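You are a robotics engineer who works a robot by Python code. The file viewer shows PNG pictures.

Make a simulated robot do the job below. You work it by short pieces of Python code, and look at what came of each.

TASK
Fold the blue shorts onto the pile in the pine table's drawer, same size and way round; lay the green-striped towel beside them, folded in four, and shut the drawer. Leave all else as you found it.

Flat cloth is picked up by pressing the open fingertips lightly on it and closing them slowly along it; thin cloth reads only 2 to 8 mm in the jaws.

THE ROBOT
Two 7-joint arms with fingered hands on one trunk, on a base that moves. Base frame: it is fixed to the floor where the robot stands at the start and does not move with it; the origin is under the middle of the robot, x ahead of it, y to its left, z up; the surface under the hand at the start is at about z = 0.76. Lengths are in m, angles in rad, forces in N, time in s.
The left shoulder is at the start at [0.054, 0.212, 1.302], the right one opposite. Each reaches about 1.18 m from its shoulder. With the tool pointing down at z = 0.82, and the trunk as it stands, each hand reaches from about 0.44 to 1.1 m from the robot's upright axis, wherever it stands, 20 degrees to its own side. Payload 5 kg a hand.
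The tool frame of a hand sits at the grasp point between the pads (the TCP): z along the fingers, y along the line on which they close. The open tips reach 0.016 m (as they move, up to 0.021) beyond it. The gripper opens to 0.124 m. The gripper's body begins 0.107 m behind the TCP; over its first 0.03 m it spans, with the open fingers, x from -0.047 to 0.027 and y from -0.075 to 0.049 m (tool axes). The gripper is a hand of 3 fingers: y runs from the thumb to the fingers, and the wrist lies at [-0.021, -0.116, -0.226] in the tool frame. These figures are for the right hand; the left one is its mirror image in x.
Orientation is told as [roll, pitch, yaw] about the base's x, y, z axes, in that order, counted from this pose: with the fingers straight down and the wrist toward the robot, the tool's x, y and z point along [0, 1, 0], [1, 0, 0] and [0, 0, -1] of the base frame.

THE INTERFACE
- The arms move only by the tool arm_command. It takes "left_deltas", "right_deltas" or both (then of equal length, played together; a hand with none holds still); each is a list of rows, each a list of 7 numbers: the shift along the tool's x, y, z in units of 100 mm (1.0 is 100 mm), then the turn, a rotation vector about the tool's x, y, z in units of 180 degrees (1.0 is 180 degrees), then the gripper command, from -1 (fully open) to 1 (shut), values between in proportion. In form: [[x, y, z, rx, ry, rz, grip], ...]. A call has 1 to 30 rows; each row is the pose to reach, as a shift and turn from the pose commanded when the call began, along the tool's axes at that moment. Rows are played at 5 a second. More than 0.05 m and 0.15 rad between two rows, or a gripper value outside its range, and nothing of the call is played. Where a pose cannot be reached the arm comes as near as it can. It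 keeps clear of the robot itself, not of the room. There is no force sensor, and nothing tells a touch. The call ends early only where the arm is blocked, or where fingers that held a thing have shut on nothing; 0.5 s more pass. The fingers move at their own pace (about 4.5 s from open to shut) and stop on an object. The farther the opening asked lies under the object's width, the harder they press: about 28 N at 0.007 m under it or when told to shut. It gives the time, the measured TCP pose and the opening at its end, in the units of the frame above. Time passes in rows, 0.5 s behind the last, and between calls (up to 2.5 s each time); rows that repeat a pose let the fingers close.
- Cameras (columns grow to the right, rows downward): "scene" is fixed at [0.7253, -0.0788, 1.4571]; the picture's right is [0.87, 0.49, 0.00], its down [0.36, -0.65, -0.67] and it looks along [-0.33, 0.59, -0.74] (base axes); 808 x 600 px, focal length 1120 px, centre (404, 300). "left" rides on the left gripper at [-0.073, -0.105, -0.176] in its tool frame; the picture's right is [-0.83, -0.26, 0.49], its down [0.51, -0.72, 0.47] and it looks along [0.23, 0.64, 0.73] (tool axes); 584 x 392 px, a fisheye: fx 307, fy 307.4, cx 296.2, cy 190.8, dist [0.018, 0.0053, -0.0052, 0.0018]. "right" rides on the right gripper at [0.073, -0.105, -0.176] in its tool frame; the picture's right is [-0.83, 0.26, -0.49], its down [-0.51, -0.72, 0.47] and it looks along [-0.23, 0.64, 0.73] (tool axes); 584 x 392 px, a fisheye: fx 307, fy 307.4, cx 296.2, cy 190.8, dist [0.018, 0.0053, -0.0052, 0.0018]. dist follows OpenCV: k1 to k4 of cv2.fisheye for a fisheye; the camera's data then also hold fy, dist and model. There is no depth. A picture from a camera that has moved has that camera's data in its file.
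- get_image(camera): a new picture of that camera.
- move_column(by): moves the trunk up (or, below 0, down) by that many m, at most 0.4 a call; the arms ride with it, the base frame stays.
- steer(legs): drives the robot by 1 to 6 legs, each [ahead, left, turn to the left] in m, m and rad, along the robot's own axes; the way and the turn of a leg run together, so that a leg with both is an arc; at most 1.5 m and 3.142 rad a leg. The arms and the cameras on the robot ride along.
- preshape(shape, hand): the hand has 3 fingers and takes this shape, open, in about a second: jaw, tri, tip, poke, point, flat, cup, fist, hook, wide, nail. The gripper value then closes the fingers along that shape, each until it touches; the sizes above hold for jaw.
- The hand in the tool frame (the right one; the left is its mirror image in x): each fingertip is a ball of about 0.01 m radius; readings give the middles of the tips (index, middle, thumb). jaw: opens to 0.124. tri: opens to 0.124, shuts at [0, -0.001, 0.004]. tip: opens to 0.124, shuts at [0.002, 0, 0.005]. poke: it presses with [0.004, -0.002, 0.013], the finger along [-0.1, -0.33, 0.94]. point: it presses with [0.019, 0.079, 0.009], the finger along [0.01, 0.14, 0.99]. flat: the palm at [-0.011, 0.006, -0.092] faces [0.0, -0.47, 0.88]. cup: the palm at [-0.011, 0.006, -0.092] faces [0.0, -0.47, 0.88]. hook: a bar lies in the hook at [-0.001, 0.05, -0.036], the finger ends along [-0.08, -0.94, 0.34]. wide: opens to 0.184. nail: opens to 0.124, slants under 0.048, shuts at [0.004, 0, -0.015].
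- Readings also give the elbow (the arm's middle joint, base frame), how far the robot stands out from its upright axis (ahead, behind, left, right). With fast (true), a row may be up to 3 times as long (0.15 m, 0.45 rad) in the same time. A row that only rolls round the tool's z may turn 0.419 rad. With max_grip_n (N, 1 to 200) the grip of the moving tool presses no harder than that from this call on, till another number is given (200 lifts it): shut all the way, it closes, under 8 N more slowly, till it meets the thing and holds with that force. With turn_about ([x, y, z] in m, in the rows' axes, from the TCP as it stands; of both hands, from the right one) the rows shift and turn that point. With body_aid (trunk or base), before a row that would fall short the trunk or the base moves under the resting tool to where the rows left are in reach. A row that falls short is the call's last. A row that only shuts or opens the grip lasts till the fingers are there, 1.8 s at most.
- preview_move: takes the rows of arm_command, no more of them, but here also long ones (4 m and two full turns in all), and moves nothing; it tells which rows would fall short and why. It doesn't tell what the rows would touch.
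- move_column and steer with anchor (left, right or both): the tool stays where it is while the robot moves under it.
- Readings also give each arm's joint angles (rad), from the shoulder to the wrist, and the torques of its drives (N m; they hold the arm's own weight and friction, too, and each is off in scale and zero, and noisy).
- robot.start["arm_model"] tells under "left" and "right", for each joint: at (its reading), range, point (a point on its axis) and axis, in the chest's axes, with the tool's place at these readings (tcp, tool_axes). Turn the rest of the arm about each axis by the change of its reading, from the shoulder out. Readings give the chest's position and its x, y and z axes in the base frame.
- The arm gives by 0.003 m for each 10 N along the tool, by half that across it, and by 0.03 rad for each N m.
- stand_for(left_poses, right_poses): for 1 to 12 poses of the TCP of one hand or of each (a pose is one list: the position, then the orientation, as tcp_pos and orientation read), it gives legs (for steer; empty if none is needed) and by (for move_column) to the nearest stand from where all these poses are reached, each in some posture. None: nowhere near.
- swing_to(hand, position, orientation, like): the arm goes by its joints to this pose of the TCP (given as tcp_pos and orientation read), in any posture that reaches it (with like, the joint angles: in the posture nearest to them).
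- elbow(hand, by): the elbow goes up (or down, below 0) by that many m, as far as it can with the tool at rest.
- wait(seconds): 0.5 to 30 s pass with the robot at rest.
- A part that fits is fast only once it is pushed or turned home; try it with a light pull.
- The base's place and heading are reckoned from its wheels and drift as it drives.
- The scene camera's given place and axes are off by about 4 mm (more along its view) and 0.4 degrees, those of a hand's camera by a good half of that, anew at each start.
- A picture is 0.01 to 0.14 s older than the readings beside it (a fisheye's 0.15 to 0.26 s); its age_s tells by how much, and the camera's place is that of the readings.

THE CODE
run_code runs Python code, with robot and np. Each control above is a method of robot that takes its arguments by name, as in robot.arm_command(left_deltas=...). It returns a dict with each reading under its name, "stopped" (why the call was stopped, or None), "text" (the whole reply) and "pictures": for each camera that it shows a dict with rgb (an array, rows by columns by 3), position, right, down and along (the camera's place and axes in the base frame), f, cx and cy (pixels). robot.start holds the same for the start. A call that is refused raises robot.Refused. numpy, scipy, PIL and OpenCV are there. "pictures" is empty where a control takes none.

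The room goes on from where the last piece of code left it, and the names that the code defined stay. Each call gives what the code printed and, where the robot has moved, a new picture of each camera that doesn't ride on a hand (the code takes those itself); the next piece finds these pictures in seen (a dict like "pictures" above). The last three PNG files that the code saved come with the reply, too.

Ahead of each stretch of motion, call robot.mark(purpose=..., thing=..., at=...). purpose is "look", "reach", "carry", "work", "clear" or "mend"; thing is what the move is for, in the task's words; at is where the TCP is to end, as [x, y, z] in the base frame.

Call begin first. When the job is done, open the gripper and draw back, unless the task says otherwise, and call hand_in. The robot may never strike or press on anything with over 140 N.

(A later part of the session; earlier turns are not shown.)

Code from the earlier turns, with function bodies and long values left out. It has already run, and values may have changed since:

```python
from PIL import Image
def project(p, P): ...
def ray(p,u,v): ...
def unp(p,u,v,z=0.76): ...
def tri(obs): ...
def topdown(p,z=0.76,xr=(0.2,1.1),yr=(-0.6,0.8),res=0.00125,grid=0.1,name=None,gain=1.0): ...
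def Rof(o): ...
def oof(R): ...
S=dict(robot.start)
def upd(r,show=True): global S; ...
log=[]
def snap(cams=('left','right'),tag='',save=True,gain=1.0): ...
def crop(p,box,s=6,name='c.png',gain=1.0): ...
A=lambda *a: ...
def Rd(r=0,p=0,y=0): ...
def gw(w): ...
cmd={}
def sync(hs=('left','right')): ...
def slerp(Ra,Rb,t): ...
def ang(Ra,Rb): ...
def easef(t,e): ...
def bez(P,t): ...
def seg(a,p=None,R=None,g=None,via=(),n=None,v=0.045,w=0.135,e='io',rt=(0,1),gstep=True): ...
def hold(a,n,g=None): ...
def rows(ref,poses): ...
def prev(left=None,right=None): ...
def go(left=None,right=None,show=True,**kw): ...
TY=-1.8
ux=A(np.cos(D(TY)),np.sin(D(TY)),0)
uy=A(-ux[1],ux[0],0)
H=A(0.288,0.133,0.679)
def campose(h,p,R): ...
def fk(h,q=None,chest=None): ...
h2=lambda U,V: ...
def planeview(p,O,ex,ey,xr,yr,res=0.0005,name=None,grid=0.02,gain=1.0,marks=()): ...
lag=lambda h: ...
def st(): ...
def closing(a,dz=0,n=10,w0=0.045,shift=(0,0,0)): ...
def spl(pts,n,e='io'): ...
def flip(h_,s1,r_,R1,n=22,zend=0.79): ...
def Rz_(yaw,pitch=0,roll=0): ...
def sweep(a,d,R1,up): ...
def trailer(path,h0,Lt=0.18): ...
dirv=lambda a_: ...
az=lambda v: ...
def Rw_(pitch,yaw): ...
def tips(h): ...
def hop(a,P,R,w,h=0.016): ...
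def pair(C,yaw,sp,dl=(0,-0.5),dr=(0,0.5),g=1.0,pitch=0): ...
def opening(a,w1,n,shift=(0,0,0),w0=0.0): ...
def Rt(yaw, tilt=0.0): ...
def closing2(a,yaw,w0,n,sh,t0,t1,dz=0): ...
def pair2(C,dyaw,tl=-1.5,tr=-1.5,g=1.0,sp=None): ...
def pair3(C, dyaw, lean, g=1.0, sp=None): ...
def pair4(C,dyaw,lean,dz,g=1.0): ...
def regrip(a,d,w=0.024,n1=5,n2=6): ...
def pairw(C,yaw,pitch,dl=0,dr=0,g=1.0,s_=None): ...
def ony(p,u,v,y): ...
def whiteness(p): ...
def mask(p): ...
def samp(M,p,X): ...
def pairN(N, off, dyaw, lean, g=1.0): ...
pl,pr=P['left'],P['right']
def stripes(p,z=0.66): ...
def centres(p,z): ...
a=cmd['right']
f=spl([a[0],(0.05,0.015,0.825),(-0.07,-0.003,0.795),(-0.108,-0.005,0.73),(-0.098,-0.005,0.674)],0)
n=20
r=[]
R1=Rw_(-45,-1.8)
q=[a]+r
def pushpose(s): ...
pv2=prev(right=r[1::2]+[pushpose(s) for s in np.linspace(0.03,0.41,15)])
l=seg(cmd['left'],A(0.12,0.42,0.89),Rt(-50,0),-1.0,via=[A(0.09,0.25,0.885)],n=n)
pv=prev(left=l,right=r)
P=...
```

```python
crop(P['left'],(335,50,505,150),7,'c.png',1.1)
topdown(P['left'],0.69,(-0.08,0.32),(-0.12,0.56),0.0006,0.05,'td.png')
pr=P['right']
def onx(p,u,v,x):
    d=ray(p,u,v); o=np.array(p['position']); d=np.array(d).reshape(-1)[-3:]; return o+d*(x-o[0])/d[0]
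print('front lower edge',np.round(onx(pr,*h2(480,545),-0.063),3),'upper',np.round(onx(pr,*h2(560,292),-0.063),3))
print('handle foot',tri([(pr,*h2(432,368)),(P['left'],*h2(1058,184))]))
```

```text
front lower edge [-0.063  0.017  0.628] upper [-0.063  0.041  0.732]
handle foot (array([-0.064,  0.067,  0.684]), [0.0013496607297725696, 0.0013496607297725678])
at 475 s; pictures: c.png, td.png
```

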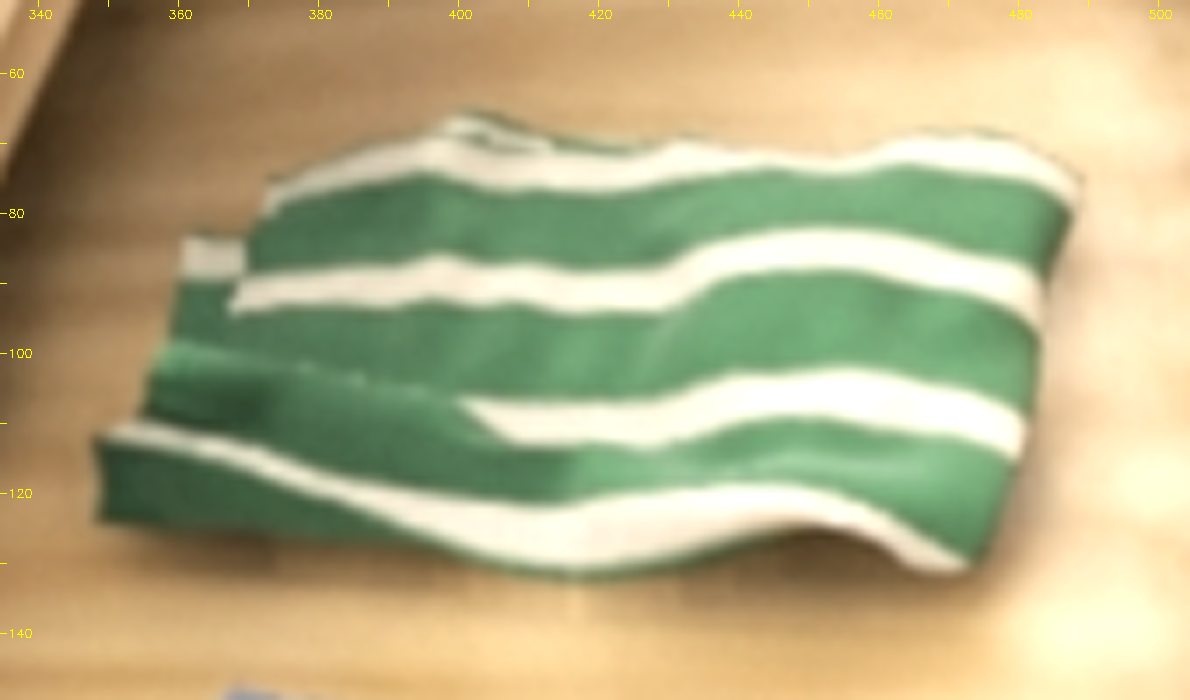

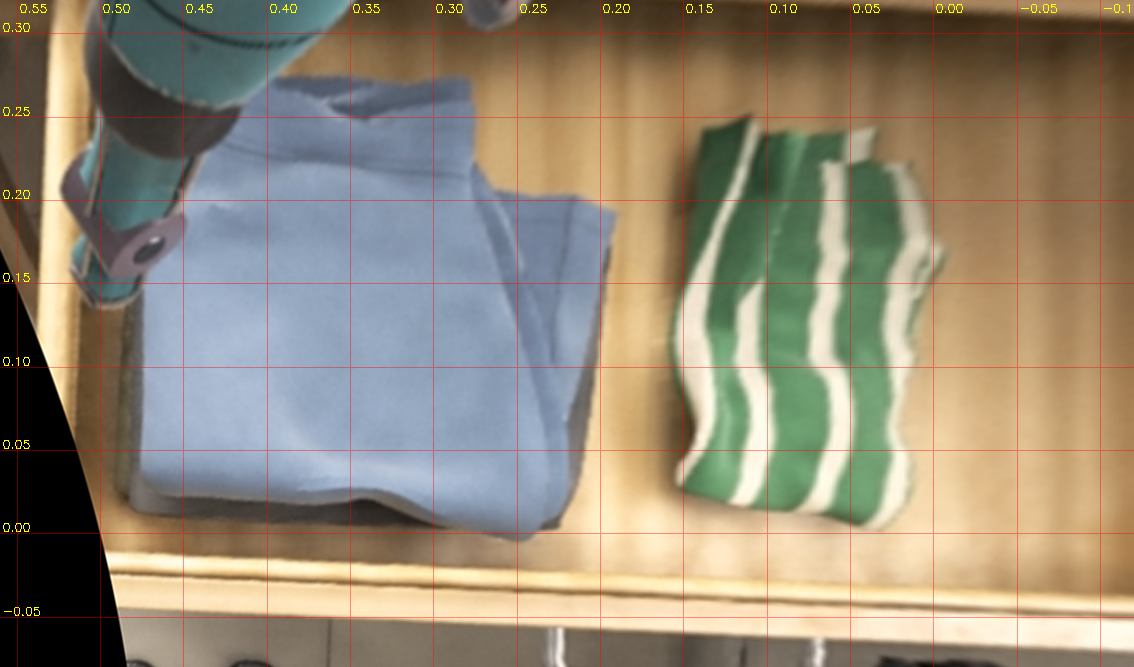

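```python
ss=np.r_[0.005,0.011,0.018,0.026,0.036,np.arange(0.05,0.17,0.016),0.175,0.185,0.19]
r=[pushpose(s) for s in ss]
robot.mark(purpose='work',thing="pine table's drawer",at=[float(x) for x in np.round(pushpose(0.40)[0],3)])
go(right=r); st()
P=snap(['left','right'],'c24',True)
```

```text
t 478.6 stopped: None
  left [0.1188, 0.4202, 0.8903] [-0.002, 0.0, -0.874] w 0.1171 elb [0.0058, 0.961, 1.0869]
  right [0.0868, -0.0115, 0.67] [0.056, -1.117, -0.068] w 0.0 elb [-0.4811, 0.2068, 0.869]
  base [-0.3316, 0.4254, 0.004] chest [-0.2948, 0.426, 1.3096] trunk [-0.49, 0.073] out [0.53, 0.26, 0.62, 0.52]
left lag mm [-1.2  0.2  0.3] rot [-0.001  0.002 -0.001] w 0.1171 [[-0.0093, 0.066, 0.0045], [0.0162, 0.0704, 0.0049], [0.0003, -0.0722, 0.0018]] [28.68, 6.34, 13.76, 8.13, -0.48, 1.25, 0.22]
right lag mm [-5.1 -0.5  1.1] rot [-0.004 -0.001 -0.004] w 0.0 [[0.0089, 0.0025, 0.0033], [-0.0163, 0.0029, 0.0028], [-0.001, -0.0103, 0.0026]] [1.95, 5.9, 1.19, 21.18, 0.73, -0.73, 0.03]
at 479 s; pictures: scene, leftc24.png, rightc24.png
```

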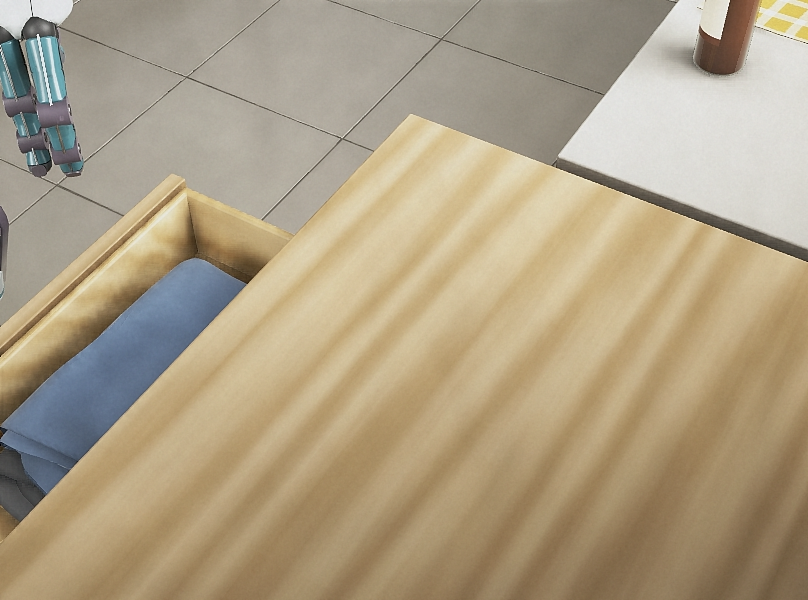

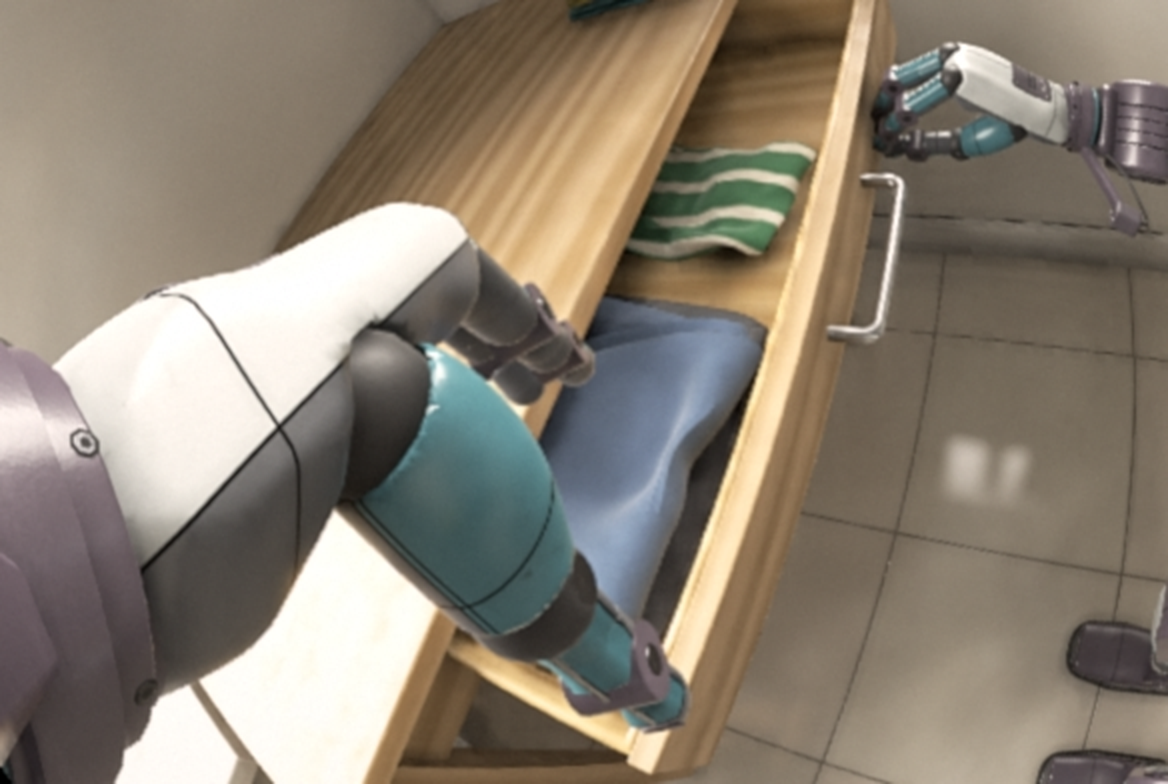

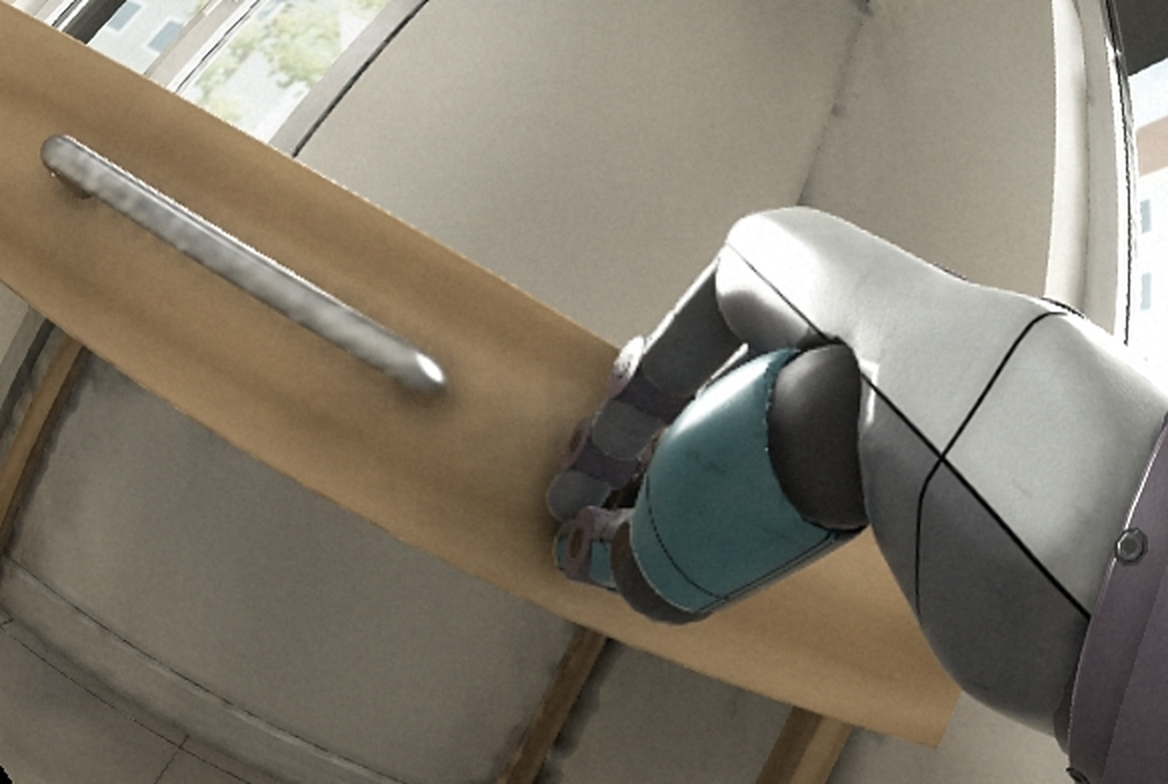

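```python
ps=robot.get_image(camera='scene')['pictures']['scene']
d1=unp(ps,175,174,0.729)-unp(ps,50,121,0.729); d2=unp(ps,195,258,0.706)-unp(ps,68,197,0.706)
print('drawer',np.round(d1,4),'shorts',np.round(d2,4))
p23=dict(log)['c23']['left']; p24=dict(P['left']); p24['position']=np.array(p24['position'])-d1
print('lip',tri([(p23,*h2(926,512)),(p24,*h2(686,478))]))
print('hump',tri([(p23,*h2(906,512)),(p24,*h2(660,478))]))
print('towel crease corner',tri([(p23,*h2(946,262)),(p24,*h2(757,254))]))
a_=topdown(p23,0.71,(-0.06,0.16),(0.18,0.52),0.0005,0.05); b_=topdown(p24,0.71,(-0.06,0.16),(0.18,0.52),0.0005,0.05)
Image.fromarray(np.vstack([a_,b_])).save('td.png')
print('TCP to face offset', (-0.063+d1[0])-S['right_tcp_pos'][0])
```

```text
drawer [ 0.162 -0.003  0.   ] shorts [ 0.16  -0.007  0.   ]
lip (array([0.022, 0.348, 0.7  ]), [0.0027617964880831958, 0.0027617964880832244])
hump (array([0.033, 0.356, 0.717]), [0.0034367691763597347, 0.003436769176359707])
towel crease corner (array([0.03 , 0.137, 0.672]), [0.0017723863740104746, 0.0017723863740104432])
TCP to face offset 0.011904816869217225
at 481 s; pictures: td.png
```

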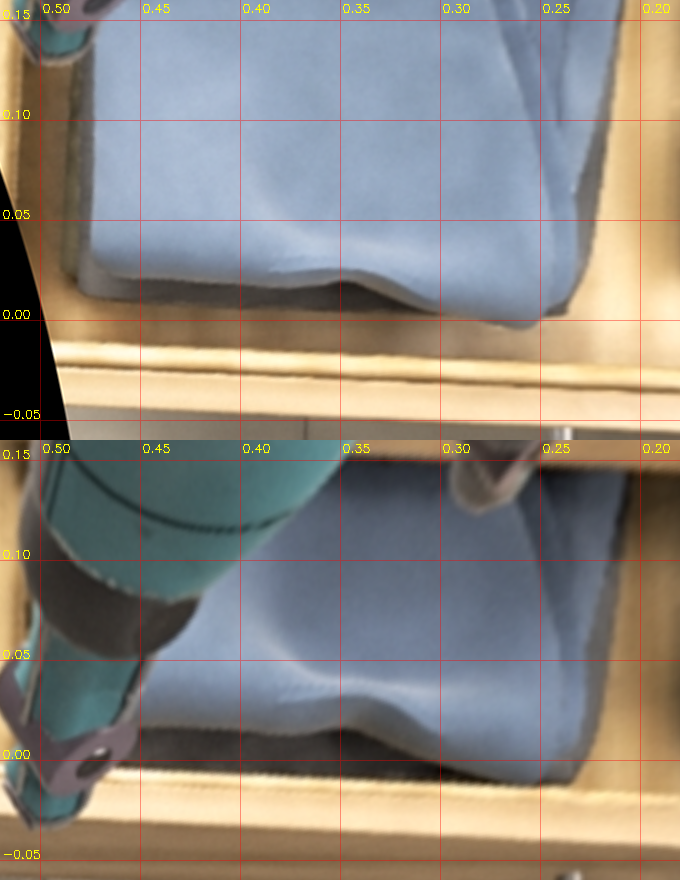

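```python
ss=np.r_[0.195,0.204,np.arange(0.218,0.365,0.016),0.374,0.384,0.392,0.398,0.402,0.406,0.409]
r=[pushpose(s) for s in ss]
pv=prev(right=r)
if 'every row' in pv['text']:
    go(right=r); st()
    P=snap(['left','right'],'c25',True)
```

```text
every row is in reach
right fingertips at the last pose, as now bent (base frame): [[0.315, -0.009, 0.669], [0.314, -0.034, 0.668], [0.31, -0.018, 0.655]]
t 487.6 stopped: None
  left [0.1181, 0.4197, 0.891] [-0.002, -0.002, -0.874] w 0.1171 elb [0.0058, 0.961, 1.0869]
  right [0.3023, -0.0193, 0.668] [0.127, -1.311, -0.136] w 0.0011 elb [-0.272, 0.1759, 0.8241]
  base [-0.3317, 0.4254, 0.004] chest [-0.2958, 0.4256, 1.3094] trunk [-0.49, 0.073] out [0.65, 0.26, 0.62, 0.53]
left lag mm [-1.9 -0.3  1. ] rot [-0.003  0.    -0.001] w 0.1171 [[-0.0091, 0.0674, 0.0052], [0.0162, 0.0704, 0.0049], [0.0003, -0.0722, 0.0018]] [28.33, 4.87, 12.71, 7.21, -0.49, 1.32, 0.28]
right lag mm [-8.5 -1.5  2. ] rot [ 0.002 -0.004 -0.005] w 0.0011 [[0.0087, 0.0006, 0.0029], [-0.0163, 0.0029, 0.0028], [-0.002, -0.0124, 0.0027]] [23.06, 8.26, -3.51, 20.54, -0.17, -0.26, -0.07]
at 488 s; pictures: scene, leftc25.png, rightc25.png
```

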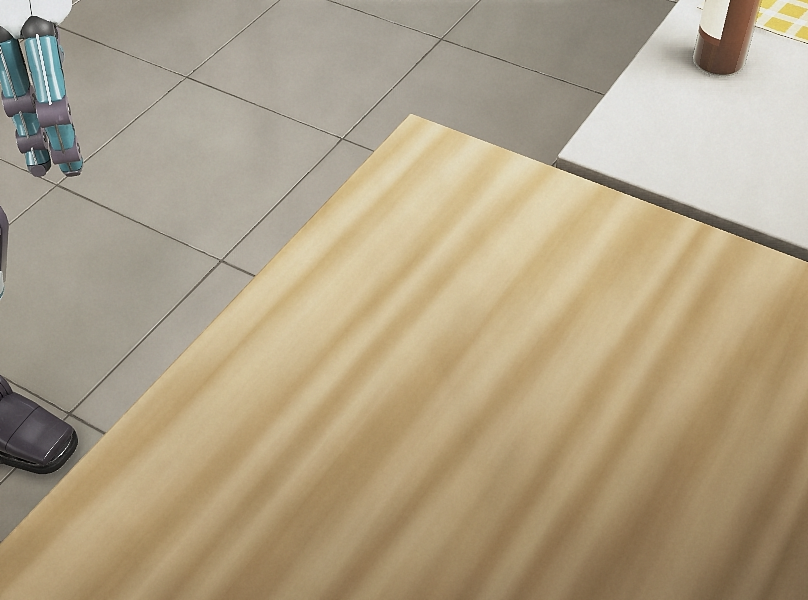

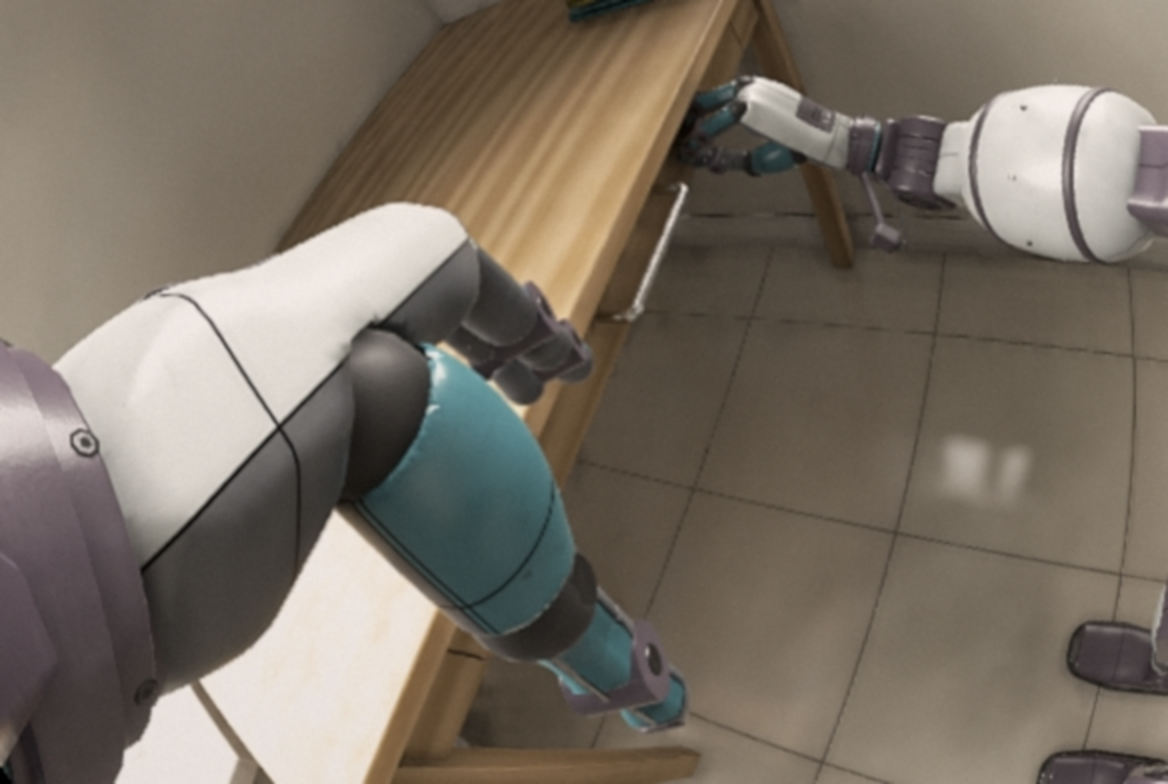

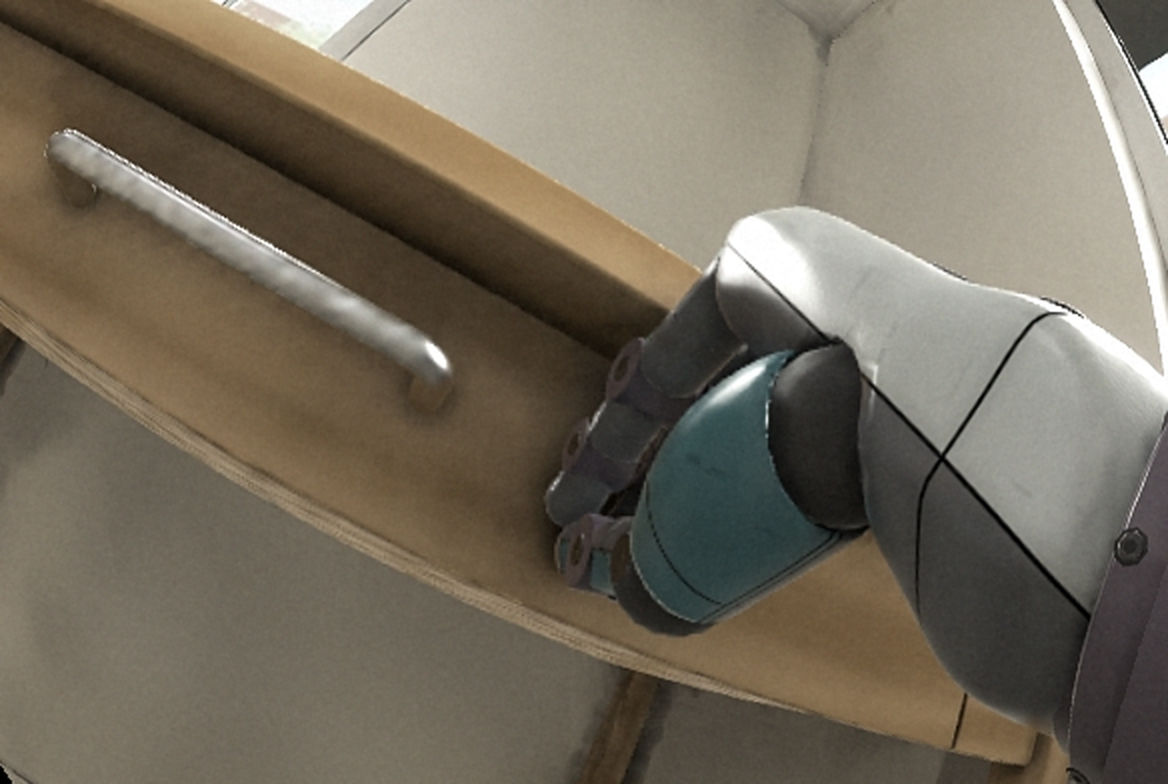

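```python
a=cmd['right']
r=seg(a,A(0.07,0.0,0.80),Rw_(-45,-1.8),1.0,via=[a[0]-ux*0.14],n=16,rt=(0.3,1))
r=[(p_,R_,1.0 if i<4 else -1.0) for i,(p_,R_,g) in enumerate(r)]
print([np.round(x[0],3) for x in r[:7]])
pv=prev(right=r)
if 'every row' in pv['text']:
    robot.mark(purpose='clear',thing="pine table's drawer",at=[0.07,0.0,0.80])
    go(right=r); st()
    P=snap(['left','right'],'c26',True)
```

```text
[array([ 0.301, -0.018,  0.666]), array([ 0.288, -0.017,  0.667]), array([ 0.272, -0.016,  0.669]), array([ 0.254, -0.016,  0.672]), array([ 0.235, -0.015,  0.677]), array([ 0.215, -0.013,  0.684]), array([ 0.194, -0.012,  0.692])]
every row is in reach
right fingertips at the last pose, as now bent (base frame): [[0.072, 0.009, 0.8], [0.073, -0.016, 0.8], [0.063, -0.001, 0.791]]
t 494.3 stopped: None
  left [0.1196, 0.4203, 0.8902] [-0.002, 0.0, -0.874] w 0.1171 elb [0.0061, 0.962, 1.0861]
  right [0.0701, 0.0003, 0.8002] [0.03, -0.787, -0.039] w 0.1149 elb [-0.5961, 0.0499, 0.985]
  base [-0.3316, 0.4255, 0.004] chest [-0.2934, 0.4262, 1.3084] trunk [-0.49, 0.073] out [0.53, 0.34, 0.62, 0.53]
left lag mm [-0.4  0.3  0.2] rot [-0.001  0.002 -0.001] w 0.1171 [[-0.0091, 0.0681, 0.0052], [0.0162, 0.0704, 0.0049], [0.0003, -0.0722, 0.0018]] [28.39, 5.87, 13.58, 8.83, -0.63, 1.25, 0.09]
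right lag mm [0.1 0.3 0.2] rot [-0.001 -0.002  0.004] w 0.1149 [[0.0079, 0.0709, 0.0046], [-0.0164, 0.0721, 0.0052], [0.0003, -0.0734, 0.0018]] [-9.24, 9.0, 8.75, 20.11, 0.48, -0.74, 0.18]
at 495 s; pictures: scene, leftc26.png, rightc26.png
```

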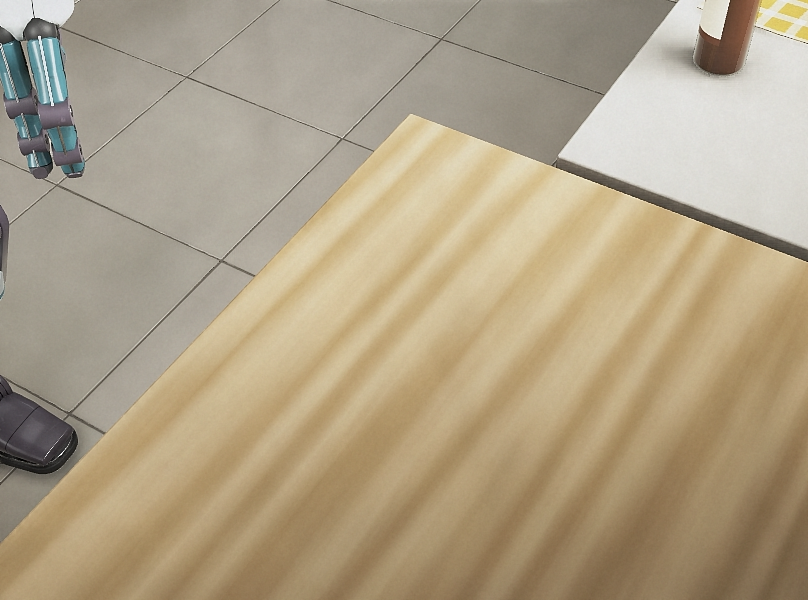

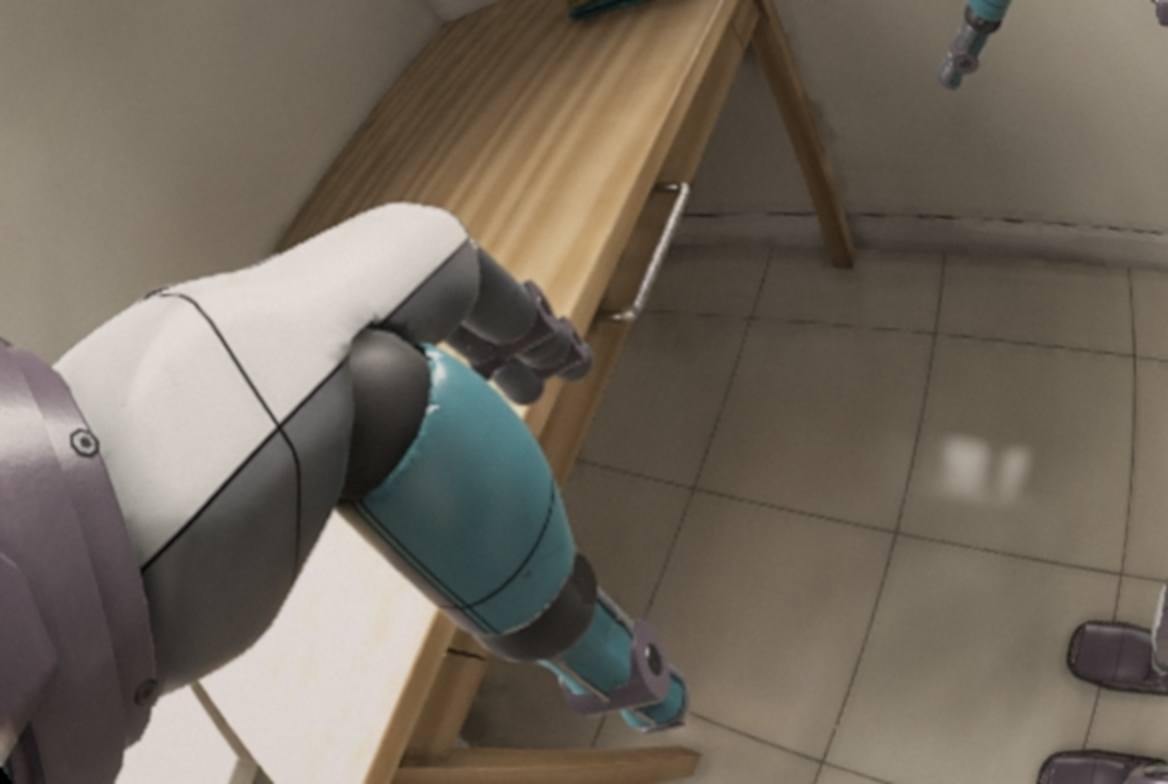

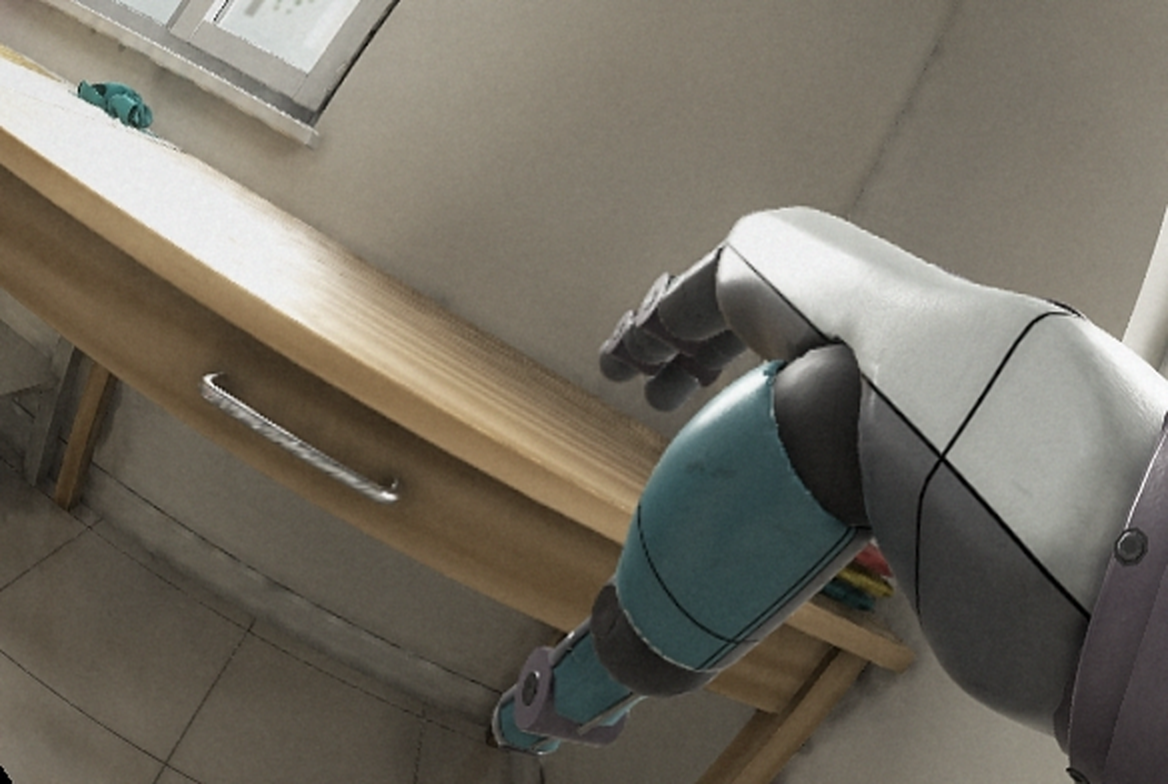

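```python
s0=robot.start['pictures']['scene']['rgb']; s1=robot.get_image(camera='scene')['pictures']['scene']['rgb']
Image.fromarray(np.hstack([s0,s1])).save('c.png')
pl,pr=P['left'],P['right']
print('handle R end',tri([(pl,*h2(684,188)),(pr,*h2(390,495))]),'L end',tri([(pl,*h2(634,315)),(pr,*h2(208,385))]))
```

```text
handle R end (array([0.283, 0.055, 0.684]), [0.0011194972999524816, 0.0011194972999524645]) L end (array([0.286, 0.208, 0.686]), [0.0006921182161993381, 0.0006921182161992795])
at 497 s; pictures: c.png
```

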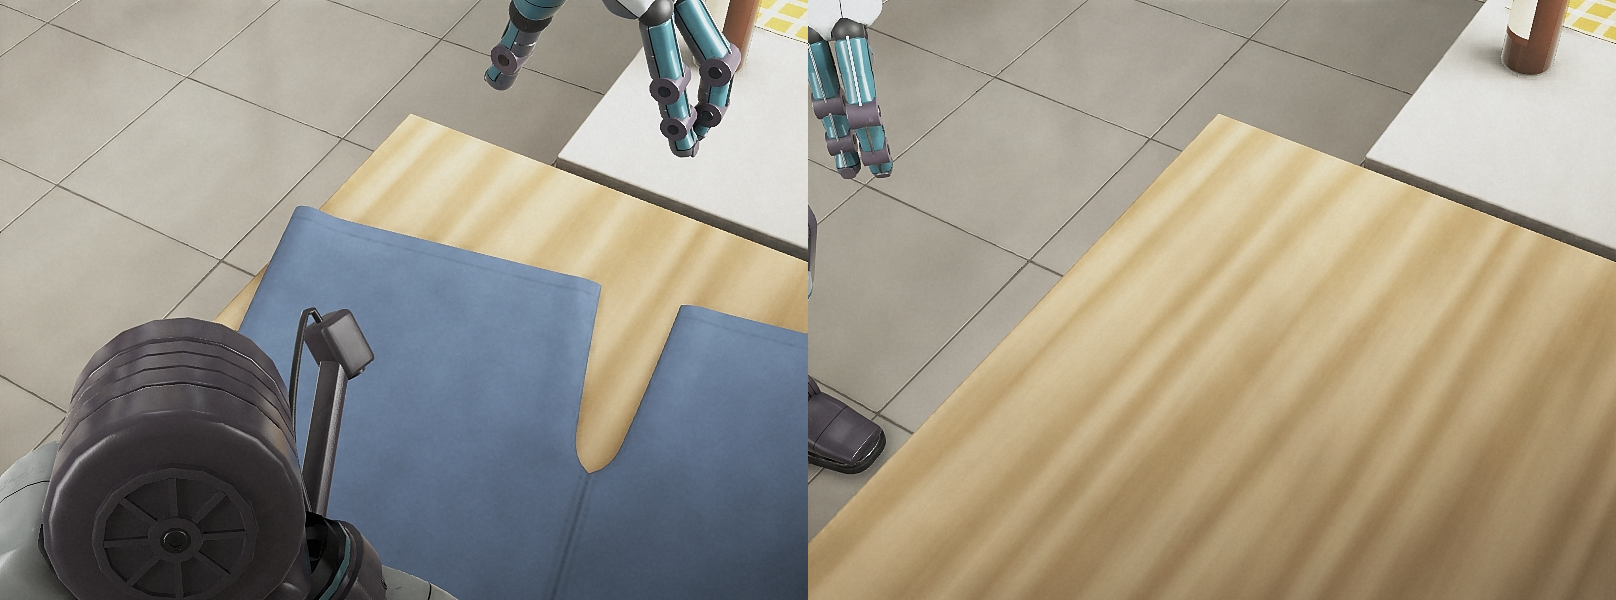

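Request:
hand_in()

```text
Handed in.
```

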